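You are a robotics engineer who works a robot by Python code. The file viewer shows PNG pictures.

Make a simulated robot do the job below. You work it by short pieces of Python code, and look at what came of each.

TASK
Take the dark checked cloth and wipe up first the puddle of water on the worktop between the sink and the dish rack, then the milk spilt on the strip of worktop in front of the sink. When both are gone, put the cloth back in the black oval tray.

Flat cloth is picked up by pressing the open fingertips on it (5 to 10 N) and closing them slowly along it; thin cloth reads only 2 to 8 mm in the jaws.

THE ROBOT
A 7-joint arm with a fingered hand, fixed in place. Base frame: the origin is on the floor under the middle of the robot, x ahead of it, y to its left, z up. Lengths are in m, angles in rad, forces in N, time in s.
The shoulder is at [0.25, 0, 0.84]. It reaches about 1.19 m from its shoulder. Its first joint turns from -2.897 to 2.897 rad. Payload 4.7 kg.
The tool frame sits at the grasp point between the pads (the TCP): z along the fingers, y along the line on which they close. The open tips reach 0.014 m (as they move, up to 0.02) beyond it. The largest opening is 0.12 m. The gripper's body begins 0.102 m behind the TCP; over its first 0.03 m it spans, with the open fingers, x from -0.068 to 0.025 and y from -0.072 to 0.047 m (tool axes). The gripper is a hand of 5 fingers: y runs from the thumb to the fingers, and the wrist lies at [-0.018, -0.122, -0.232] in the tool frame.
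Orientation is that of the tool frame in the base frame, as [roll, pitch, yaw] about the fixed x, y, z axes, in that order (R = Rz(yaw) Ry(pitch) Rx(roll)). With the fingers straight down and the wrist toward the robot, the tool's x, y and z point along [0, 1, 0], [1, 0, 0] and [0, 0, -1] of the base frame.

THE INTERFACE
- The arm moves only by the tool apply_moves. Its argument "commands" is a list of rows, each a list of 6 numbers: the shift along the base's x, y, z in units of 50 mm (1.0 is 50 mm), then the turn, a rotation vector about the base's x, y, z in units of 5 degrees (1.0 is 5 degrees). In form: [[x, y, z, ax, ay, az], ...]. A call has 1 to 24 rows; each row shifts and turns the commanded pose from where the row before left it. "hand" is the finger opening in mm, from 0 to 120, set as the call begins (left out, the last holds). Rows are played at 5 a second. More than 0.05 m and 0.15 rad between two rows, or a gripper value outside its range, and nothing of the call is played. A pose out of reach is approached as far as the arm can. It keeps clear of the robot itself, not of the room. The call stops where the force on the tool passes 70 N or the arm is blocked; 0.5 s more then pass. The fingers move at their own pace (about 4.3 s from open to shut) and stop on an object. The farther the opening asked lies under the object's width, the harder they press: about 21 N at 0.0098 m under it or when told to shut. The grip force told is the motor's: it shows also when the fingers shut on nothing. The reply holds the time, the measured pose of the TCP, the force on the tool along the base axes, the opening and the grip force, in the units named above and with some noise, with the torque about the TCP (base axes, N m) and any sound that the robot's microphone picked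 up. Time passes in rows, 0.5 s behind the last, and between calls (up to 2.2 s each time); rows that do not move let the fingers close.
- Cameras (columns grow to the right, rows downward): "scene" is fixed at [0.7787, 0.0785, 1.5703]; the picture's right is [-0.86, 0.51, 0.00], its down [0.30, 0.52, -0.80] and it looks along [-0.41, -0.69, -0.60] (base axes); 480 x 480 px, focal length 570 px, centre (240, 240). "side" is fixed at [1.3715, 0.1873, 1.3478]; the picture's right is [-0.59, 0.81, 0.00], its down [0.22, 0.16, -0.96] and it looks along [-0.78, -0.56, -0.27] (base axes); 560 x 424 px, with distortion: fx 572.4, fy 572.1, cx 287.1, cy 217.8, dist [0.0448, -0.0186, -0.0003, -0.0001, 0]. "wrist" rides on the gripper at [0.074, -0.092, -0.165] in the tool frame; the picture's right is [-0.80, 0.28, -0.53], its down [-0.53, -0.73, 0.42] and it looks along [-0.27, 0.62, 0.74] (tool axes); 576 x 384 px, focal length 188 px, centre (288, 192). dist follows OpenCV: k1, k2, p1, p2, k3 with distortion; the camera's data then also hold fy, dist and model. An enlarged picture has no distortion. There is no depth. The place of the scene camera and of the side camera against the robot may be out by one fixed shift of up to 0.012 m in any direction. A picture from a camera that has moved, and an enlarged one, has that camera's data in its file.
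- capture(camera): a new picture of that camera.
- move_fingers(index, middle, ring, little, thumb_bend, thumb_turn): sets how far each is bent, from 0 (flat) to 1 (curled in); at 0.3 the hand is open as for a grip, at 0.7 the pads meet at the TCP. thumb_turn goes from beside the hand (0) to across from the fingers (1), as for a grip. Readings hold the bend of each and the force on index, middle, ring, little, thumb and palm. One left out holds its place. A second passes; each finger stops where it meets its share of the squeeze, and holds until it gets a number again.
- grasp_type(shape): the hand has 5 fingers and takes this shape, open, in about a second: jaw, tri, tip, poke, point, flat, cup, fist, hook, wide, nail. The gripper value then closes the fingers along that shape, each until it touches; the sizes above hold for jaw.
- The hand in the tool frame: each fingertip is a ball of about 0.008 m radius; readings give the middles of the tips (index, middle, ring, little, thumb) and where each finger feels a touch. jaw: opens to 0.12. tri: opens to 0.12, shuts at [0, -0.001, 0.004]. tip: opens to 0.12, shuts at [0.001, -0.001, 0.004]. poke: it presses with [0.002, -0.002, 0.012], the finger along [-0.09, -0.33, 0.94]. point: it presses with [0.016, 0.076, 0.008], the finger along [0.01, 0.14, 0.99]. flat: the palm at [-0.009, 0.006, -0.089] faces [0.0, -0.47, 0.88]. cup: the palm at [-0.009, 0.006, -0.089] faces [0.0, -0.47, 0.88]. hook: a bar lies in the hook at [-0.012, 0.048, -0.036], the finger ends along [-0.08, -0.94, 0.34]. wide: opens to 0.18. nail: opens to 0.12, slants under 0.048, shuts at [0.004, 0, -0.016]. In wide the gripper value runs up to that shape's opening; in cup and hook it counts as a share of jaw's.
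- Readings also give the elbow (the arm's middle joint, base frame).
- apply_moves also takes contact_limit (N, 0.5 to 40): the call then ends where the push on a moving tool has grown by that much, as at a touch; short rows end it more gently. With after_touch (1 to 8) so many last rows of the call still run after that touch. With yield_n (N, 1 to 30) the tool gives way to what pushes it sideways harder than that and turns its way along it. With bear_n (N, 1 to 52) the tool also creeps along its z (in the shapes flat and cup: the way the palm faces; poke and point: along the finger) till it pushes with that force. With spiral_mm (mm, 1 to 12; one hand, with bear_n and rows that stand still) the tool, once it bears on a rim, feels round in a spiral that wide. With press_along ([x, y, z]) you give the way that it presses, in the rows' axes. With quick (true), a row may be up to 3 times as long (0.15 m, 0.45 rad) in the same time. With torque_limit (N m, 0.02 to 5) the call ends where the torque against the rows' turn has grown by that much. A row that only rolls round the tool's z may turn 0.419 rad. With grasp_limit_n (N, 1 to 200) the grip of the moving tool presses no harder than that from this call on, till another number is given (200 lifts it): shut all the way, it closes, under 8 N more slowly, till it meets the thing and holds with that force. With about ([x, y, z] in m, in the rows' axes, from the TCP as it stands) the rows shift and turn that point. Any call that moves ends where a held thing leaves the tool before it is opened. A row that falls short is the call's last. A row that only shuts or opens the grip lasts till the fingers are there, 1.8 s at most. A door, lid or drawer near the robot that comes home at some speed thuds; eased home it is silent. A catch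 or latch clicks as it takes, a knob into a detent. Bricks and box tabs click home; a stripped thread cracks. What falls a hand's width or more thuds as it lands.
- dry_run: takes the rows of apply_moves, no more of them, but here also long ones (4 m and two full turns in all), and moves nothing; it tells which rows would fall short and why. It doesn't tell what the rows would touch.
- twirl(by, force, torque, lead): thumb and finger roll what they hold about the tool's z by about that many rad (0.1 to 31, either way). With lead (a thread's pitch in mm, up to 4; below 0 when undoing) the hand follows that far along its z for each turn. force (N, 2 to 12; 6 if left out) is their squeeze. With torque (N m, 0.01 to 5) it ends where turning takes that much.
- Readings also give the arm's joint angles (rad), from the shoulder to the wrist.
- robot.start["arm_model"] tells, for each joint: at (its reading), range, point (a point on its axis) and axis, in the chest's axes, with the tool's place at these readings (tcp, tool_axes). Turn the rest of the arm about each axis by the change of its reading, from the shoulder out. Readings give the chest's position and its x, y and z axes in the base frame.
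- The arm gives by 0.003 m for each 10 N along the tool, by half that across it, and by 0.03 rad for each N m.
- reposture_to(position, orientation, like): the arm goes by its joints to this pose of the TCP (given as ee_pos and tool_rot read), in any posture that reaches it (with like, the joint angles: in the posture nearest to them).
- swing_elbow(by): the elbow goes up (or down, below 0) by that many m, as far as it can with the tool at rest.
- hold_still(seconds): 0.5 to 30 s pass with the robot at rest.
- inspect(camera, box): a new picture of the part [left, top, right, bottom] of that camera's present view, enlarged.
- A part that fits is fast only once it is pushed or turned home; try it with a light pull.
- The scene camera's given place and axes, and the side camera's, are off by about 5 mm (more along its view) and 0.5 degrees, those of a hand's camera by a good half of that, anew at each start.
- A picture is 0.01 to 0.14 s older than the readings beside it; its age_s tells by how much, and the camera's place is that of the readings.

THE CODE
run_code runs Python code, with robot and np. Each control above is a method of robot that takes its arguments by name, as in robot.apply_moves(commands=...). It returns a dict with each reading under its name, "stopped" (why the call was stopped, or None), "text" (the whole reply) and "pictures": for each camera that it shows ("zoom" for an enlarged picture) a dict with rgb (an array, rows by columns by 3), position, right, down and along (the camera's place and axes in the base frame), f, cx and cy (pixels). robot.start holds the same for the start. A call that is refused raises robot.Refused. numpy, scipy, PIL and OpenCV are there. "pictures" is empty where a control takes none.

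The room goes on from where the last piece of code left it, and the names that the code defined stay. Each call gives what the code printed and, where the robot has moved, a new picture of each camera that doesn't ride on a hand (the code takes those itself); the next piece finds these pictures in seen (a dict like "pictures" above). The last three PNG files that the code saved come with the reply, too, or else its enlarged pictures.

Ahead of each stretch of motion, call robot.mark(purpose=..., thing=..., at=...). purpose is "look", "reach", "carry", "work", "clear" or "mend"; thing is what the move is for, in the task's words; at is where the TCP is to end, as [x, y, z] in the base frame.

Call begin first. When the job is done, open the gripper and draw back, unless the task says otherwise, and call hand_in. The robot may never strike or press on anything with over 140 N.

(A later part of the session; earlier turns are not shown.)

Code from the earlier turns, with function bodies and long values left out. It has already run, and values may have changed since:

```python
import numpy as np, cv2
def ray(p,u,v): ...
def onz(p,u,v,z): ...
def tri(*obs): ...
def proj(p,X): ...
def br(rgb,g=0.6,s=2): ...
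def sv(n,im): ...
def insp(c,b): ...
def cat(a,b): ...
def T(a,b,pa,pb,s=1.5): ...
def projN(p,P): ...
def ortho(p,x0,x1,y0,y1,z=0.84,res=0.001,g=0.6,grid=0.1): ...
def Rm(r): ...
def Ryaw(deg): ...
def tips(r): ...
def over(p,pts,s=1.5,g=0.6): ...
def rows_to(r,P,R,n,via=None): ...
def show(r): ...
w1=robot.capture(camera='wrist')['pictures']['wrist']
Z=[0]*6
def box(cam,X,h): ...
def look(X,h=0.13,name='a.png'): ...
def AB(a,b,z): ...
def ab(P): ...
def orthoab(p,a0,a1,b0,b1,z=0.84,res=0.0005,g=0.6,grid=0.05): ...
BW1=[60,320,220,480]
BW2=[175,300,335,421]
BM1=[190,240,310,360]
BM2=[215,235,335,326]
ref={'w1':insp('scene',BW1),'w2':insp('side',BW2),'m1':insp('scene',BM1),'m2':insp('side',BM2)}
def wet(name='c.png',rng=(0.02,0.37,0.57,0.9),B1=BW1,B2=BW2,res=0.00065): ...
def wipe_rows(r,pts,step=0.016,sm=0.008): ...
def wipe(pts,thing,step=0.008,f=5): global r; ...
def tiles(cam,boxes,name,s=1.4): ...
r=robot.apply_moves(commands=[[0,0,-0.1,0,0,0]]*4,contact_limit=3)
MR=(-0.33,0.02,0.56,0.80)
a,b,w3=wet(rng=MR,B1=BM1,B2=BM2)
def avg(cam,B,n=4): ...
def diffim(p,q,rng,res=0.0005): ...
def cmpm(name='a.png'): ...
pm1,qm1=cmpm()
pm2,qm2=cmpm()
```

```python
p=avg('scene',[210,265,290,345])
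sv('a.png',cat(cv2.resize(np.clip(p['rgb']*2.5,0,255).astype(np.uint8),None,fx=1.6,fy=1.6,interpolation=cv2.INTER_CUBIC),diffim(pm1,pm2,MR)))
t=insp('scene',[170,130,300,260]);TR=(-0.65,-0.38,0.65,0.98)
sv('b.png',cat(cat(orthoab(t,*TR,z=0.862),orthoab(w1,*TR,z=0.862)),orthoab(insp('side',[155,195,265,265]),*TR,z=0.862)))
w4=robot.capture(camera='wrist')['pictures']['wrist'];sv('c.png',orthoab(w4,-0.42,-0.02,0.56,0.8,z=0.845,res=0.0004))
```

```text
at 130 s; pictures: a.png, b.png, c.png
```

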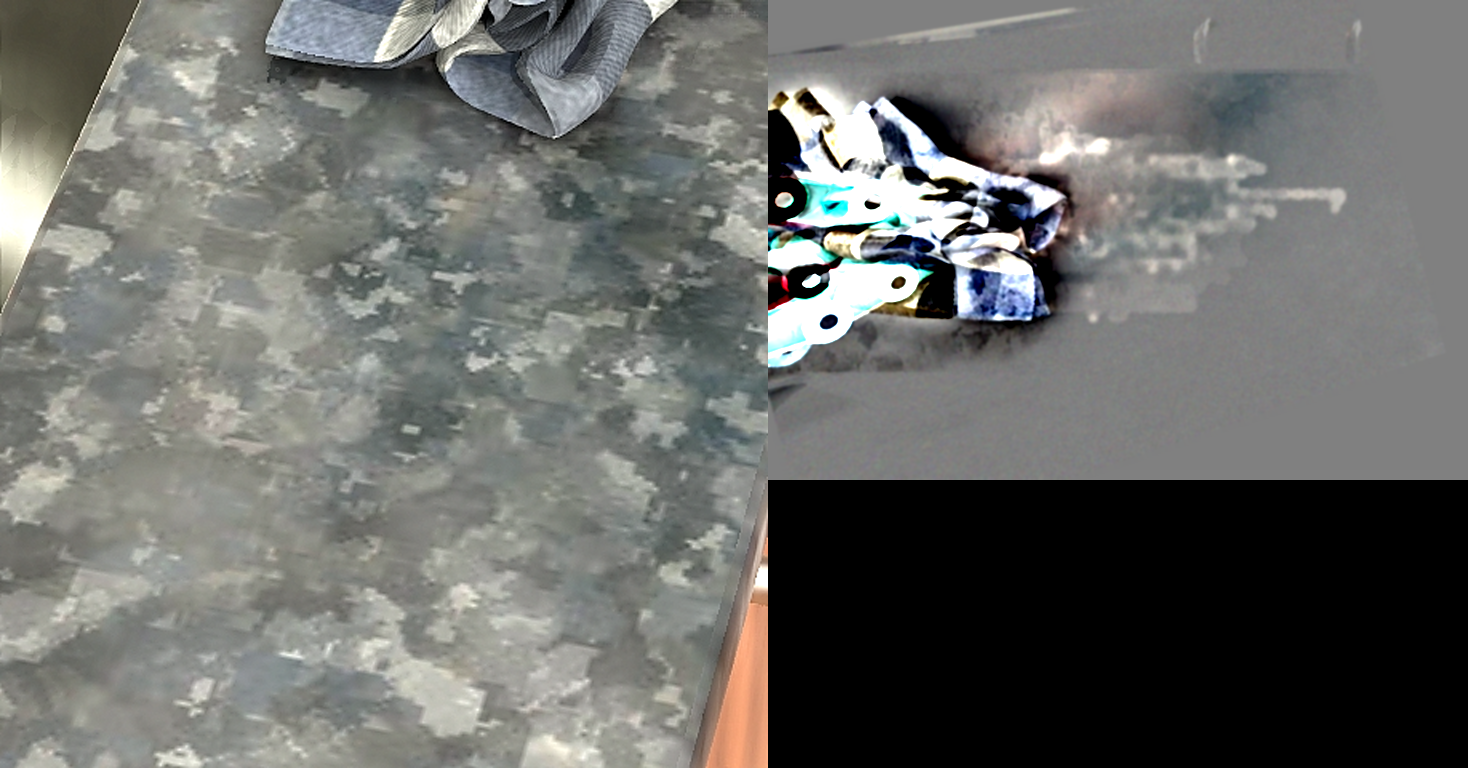

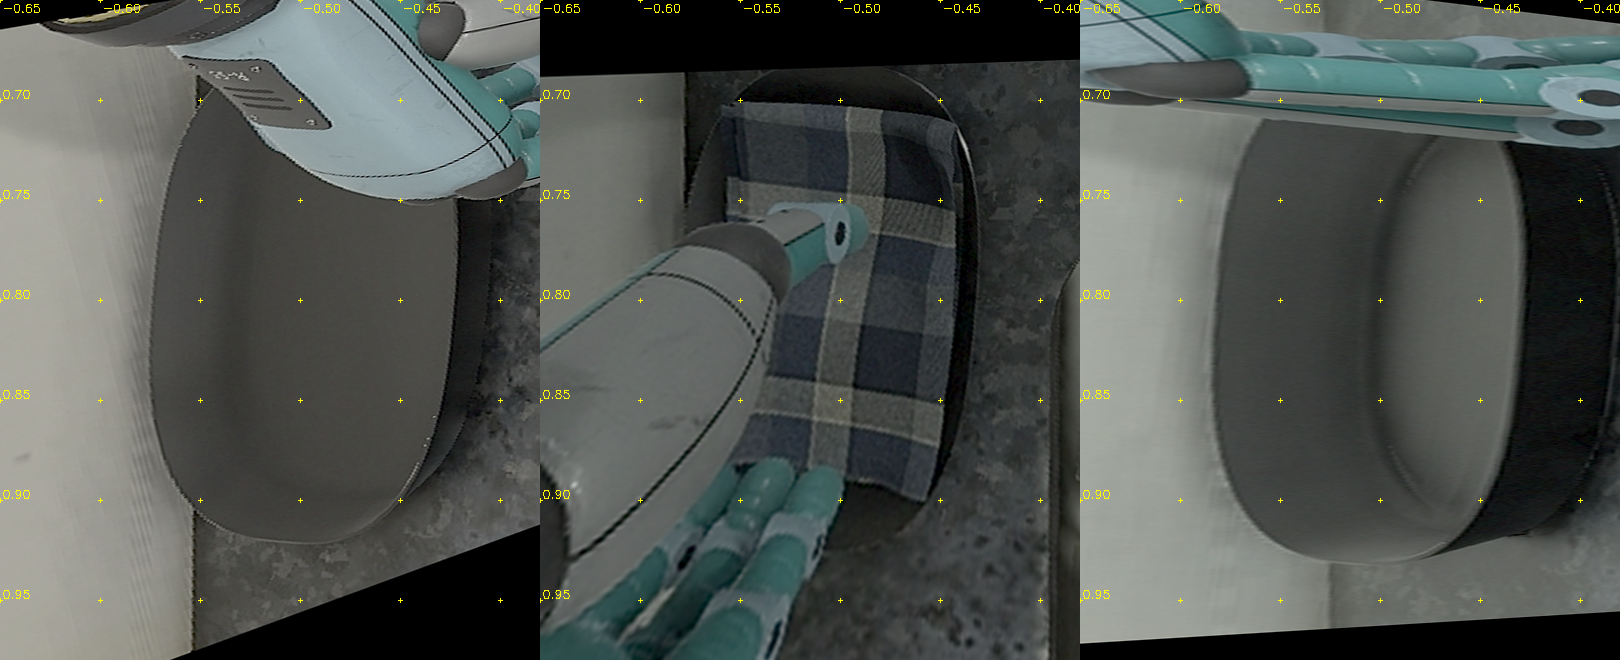

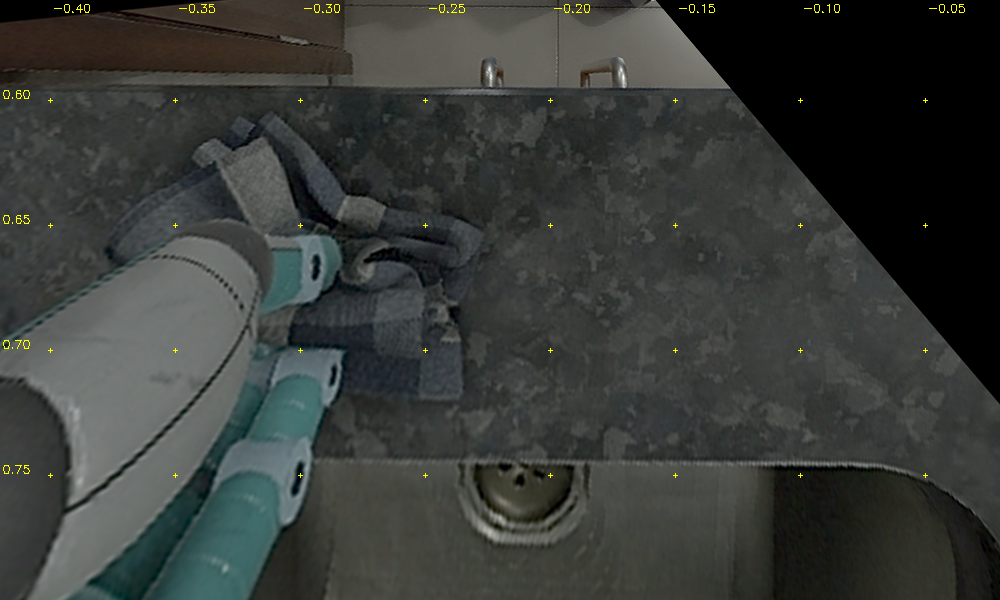

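```python
robot.mark(purpose='carry',thing='dark checked cloth to the black oval tray',at=AB(-0.503,0.808,0.868).round(3).tolist())
rows=rows_to(r,AB(-0.503,0.81,0.945),Ryaw(-54),15,via=[AB(-0.294,0.675,1.0),AB(-0.49,0.81,1.01)])
r=robot.apply_moves(commands=rows);show(r);print(ab(r['ee_pos']))
MR=(-0.38,0.02,0.56,0.80)
pm3,qm3=cmpm();a,b=look(AB(-0.503,0.805,0.89),0.15,'b.png')
w4=robot.capture(camera='wrist')['pictures']['wrist'];sv('c.png',over(w4,[],2))
```

```text
stopped None; clock 133.6; ee_pos [0.217, -0.9289, 0.9447]; tool_rot [3.14, -0.004, 0.631]; contact_force [0.4, -0.5, -1.1]; torque [0.02, -0.01, 0.01]; gripper_width 0.0001; grasp_force 20.6; finger forces [0.0, 0.1, 0.0, 0.0, 0.0, 0.0]; bend [0.69, 0.7, 0.71, 0.71, 0.68, 1.0]; 
[-0.5034  0.8103  0.9447]
at 134 s; pictures: scene, side, a.png, b.png, c.png
```

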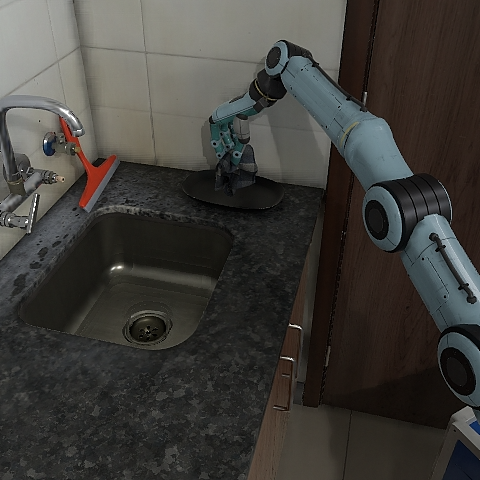

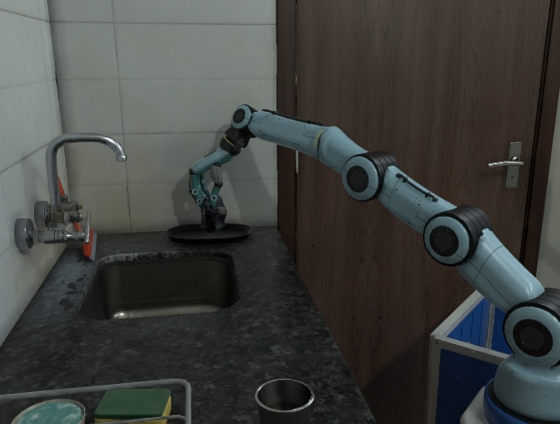

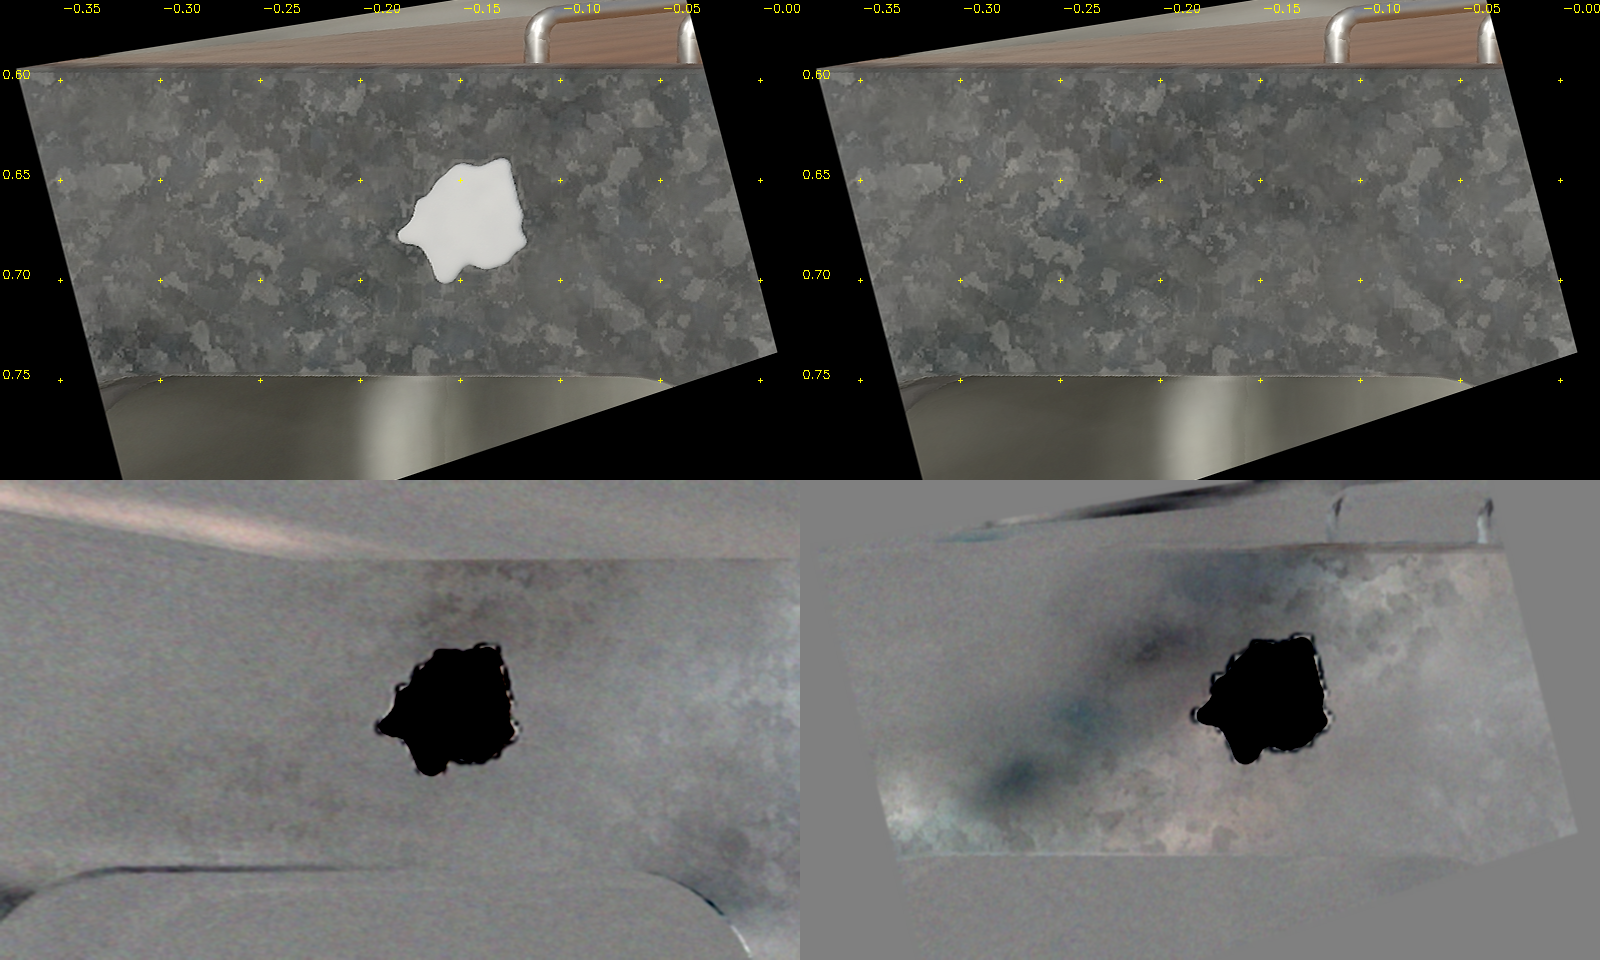

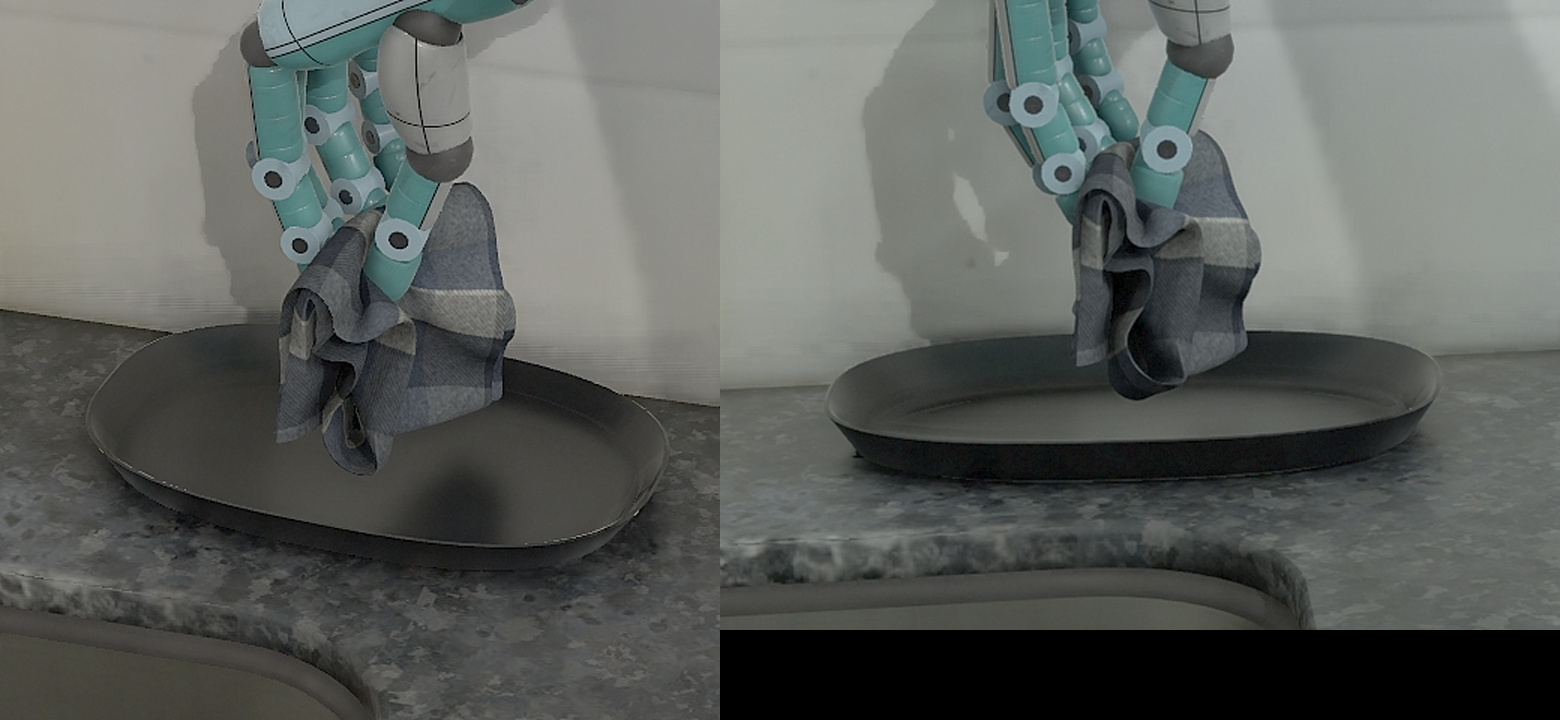

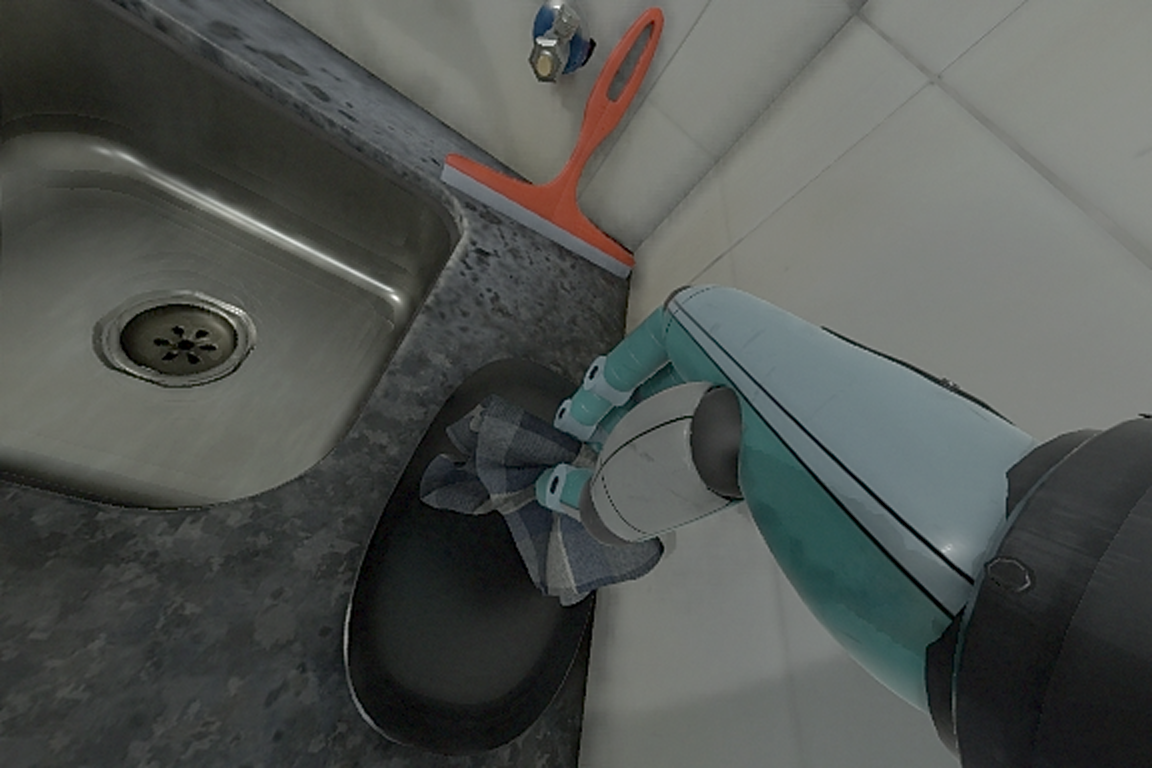

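```python
WR=(0.0,0.38,0.58,0.92)
p=avg('scene',BW1);q=avg('side',BW2)
sv('a.png',np.vstack([cat(orthoab(p,*WR),orthoab(q,*WR)),cat(diffim(p,ref['w1'],WR),diffim(q,ref['w2'],WR))]))
for n,pa,pb in [('low',(362,474),(1138,400)),('corner',(277,442),(1077,366)),('back',(500,400),(1247,347))]:
    X,e=T(a,b,pa,pb);print(n,ab(X),e)
```

```text
low [-0.4746  0.8028  0.8598] [0.0072, 0.0072]
corner [-0.4478  0.8287  0.885 ] [0.0043, 0.0043]
back [-0.5387  0.7577  0.8626] [0.0049, 0.0049]
at 134 s; pictures: a.png
```

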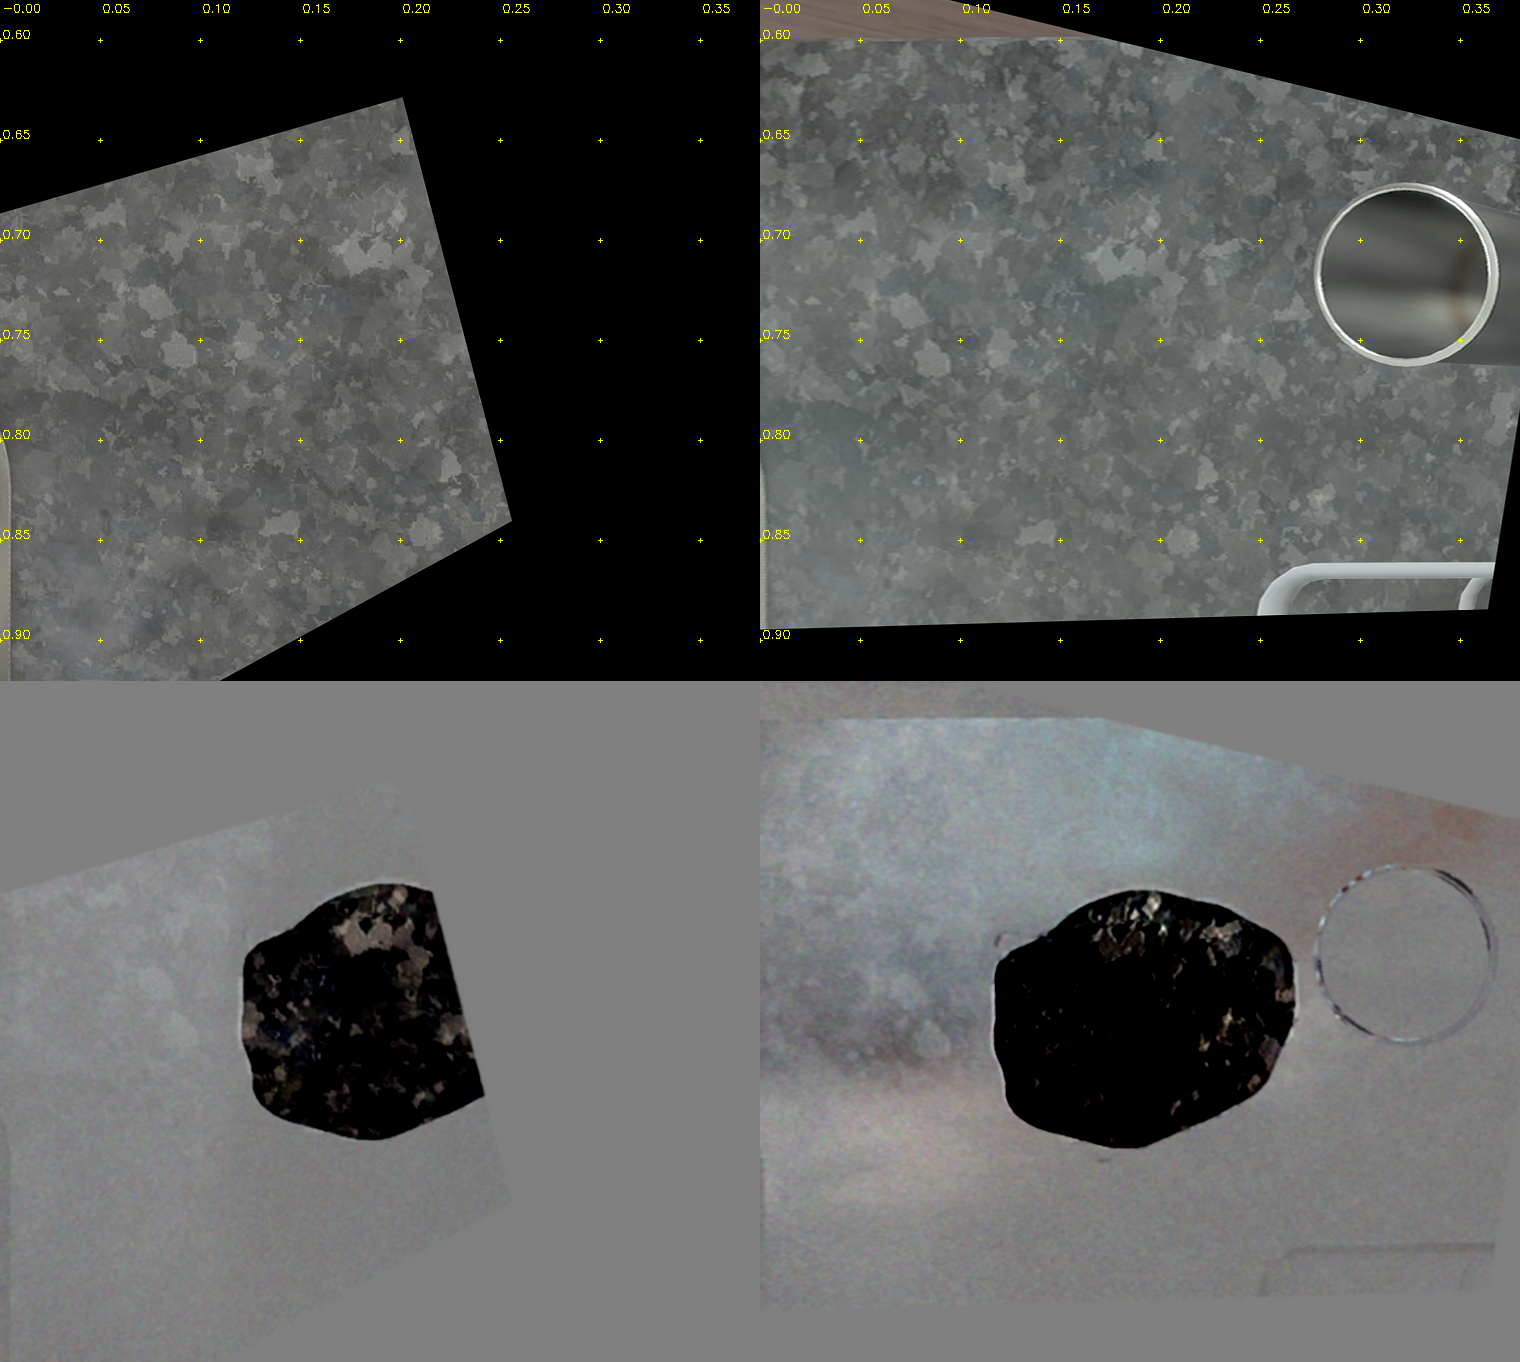

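```python
robot.mark(purpose='carry',thing='dark checked cloth to the black oval tray',at=AB(-0.504,0.808,0.871).round(3).tolist())
rows=rows_to(r,AB(-0.504,0.808,0.871),Ryaw(-54),8,via=[AB(-0.508,0.815,0.915)])
r=robot.apply_moves(commands=rows,contact_limit=3);show(r);print(ab(r['ee_pos']))
a,b=look(AB(-0.503,0.805,0.88),0.15,'b.png')
w4=robot.capture(camera='wrist')['pictures']['wrist'];sv('c.png',over(w4,[],2))
```

```text
stopped stopped in row 8: the force on the tool changed by as much as was asked; the commanded pose now lies on the row's line, as far along as the tool got; clock 137.8; ee_pos [0.2153, -0.9301, 0.8709]; tool_rot [3.141, 0.004, 0.631]; contact_force [-0.3, 0.2, 2.2]; torque [-0.01, -0.03, 0.0]; gripper_width 0.0001; grasp_force 20.8; finger forces [0.0, 0.0, 0.1, 0.0, 0.0, 0.0]; bend [0.69, 0.7, 0.71, 0.71, 0.68, 1.0]; 
[-0.5054  0.8099  0.8709]
at 138 s; pictures: scene, side, b.png, c.png
```

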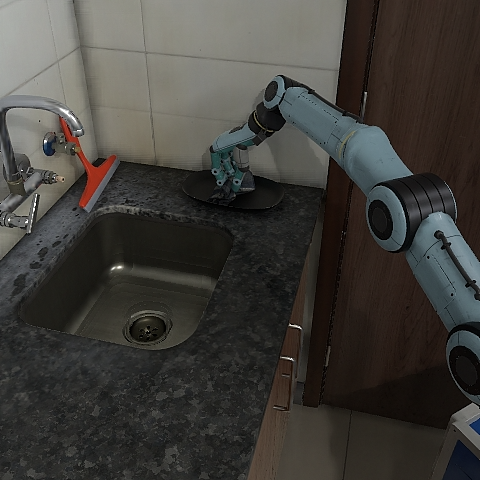

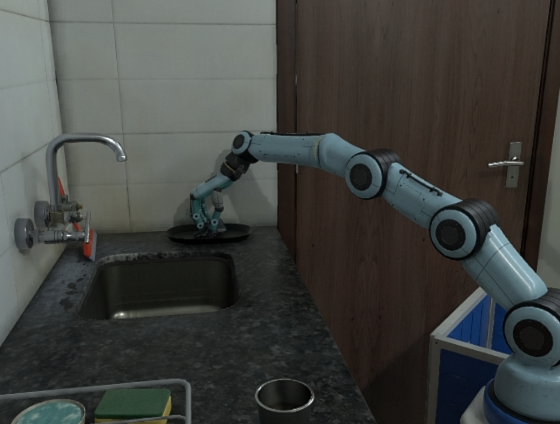

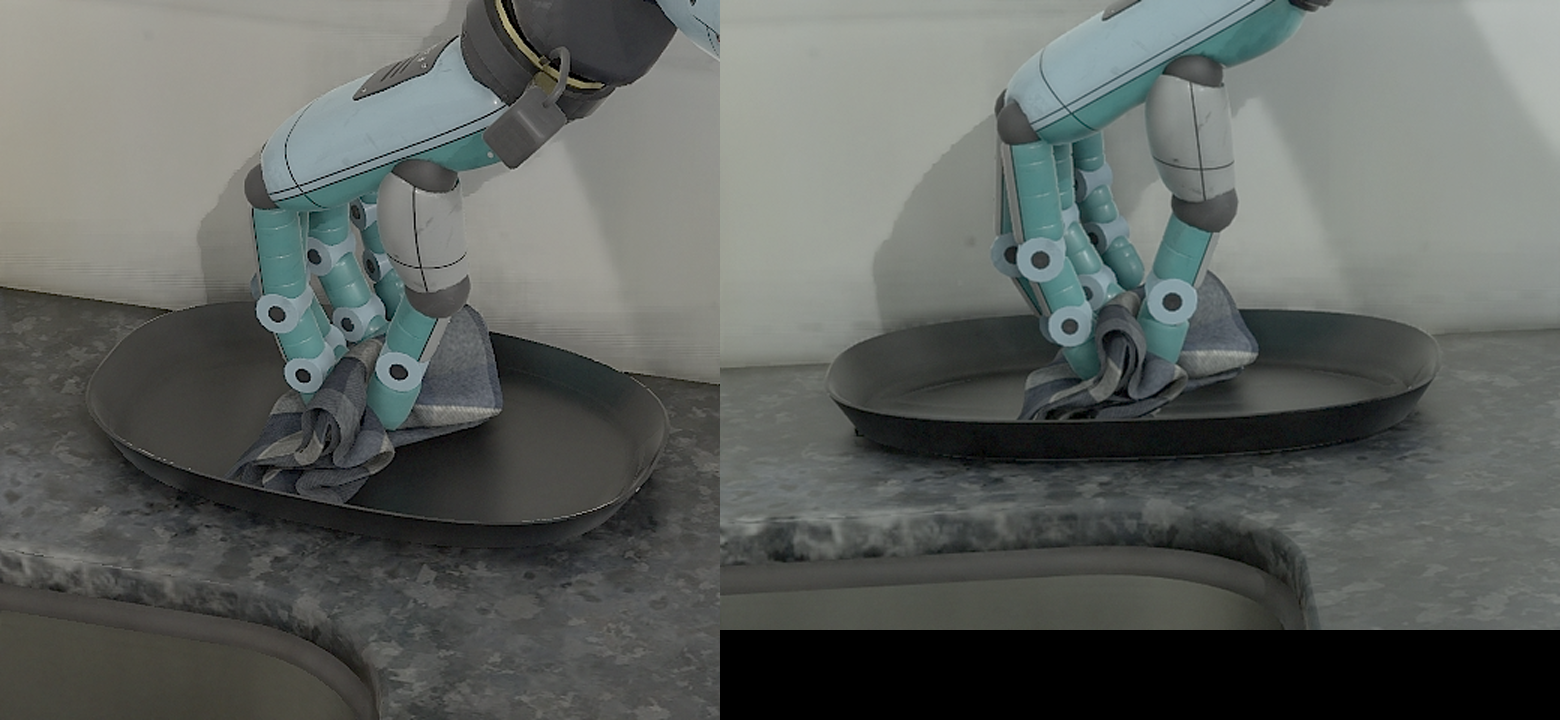

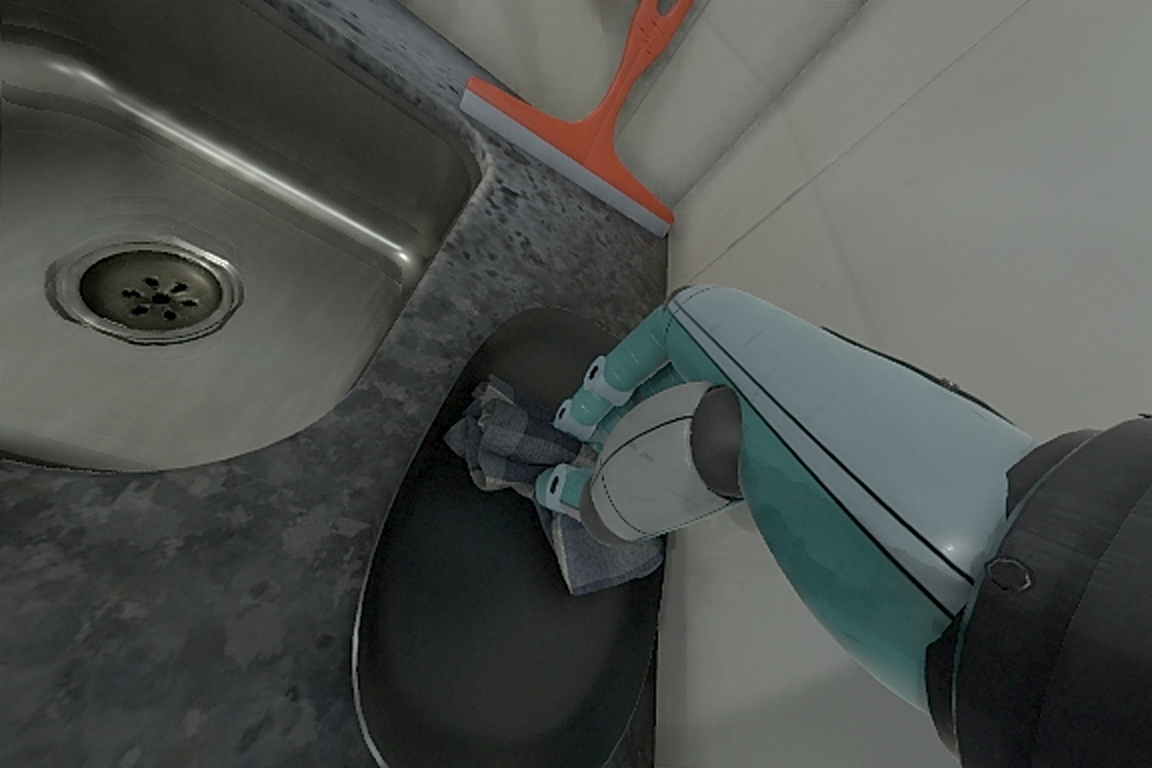

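```python
P=AB(-0.42,0.73,1.04)
robot.mark(purpose='clear',thing='dark checked cloth',at=P.round(3).tolist())
rows=[Z]*9+rows_to(r,P,Ryaw(-54),13,via=[AB(-0.503,0.81,1.0)])
r=robot.apply_moves(commands=rows,hand=90);show(r)
a,b=look(AB(-0.503,0.805,0.88),0.15,'b.png')
w4=robot.capture(camera='wrist')['pictures']['wrist'];sv('c.png',over(w4,[],2))
```

```text
stopped None; clock 143.6; ee_pos [0.2194, -0.8114, 1.0403]; tool_rot [3.141, 0.004, 0.631]; contact_force [0.0, -0.3, -0.3]; torque [-0.03, -0.02, 0.05]; gripper_width 0.0899; grasp_force 0.0; finger forces [0.0, 0.0, 0.1, 0.0, 0.1, 0.1]; bend [0.4, 0.4, 0.4, 0.4, 0.4, 0.99];
at 144 s; pictures: scene, side, b.png, c.png
```

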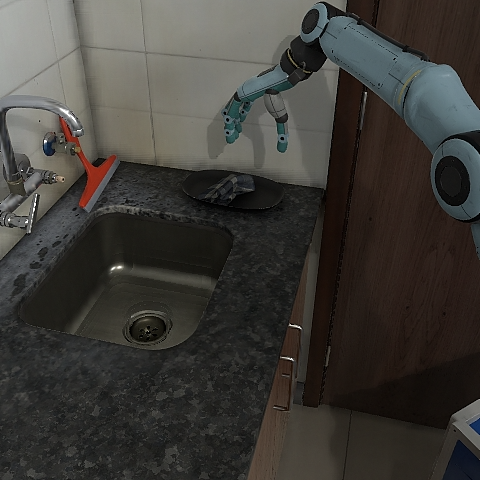

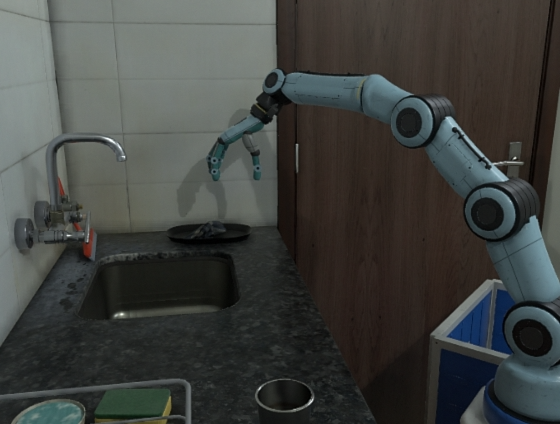

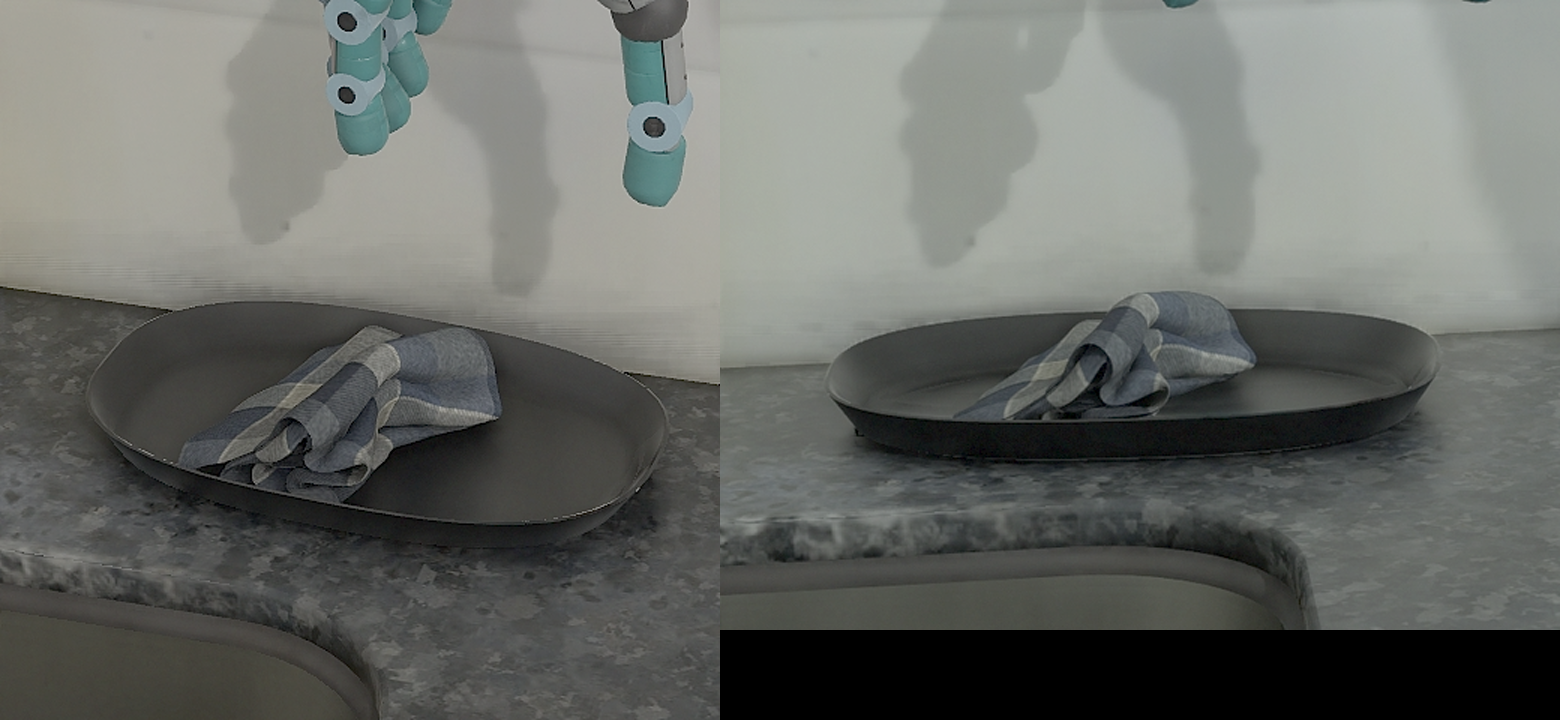

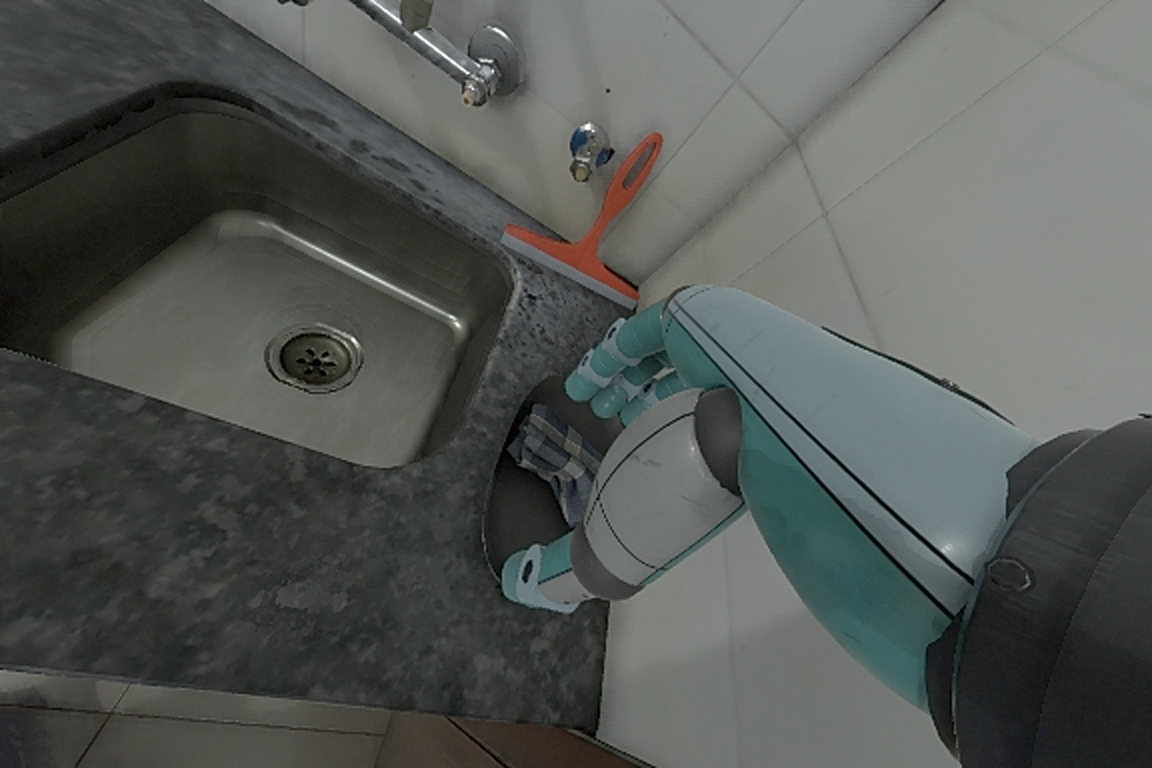

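Request:
hand_in()

```text
Handed in.
```

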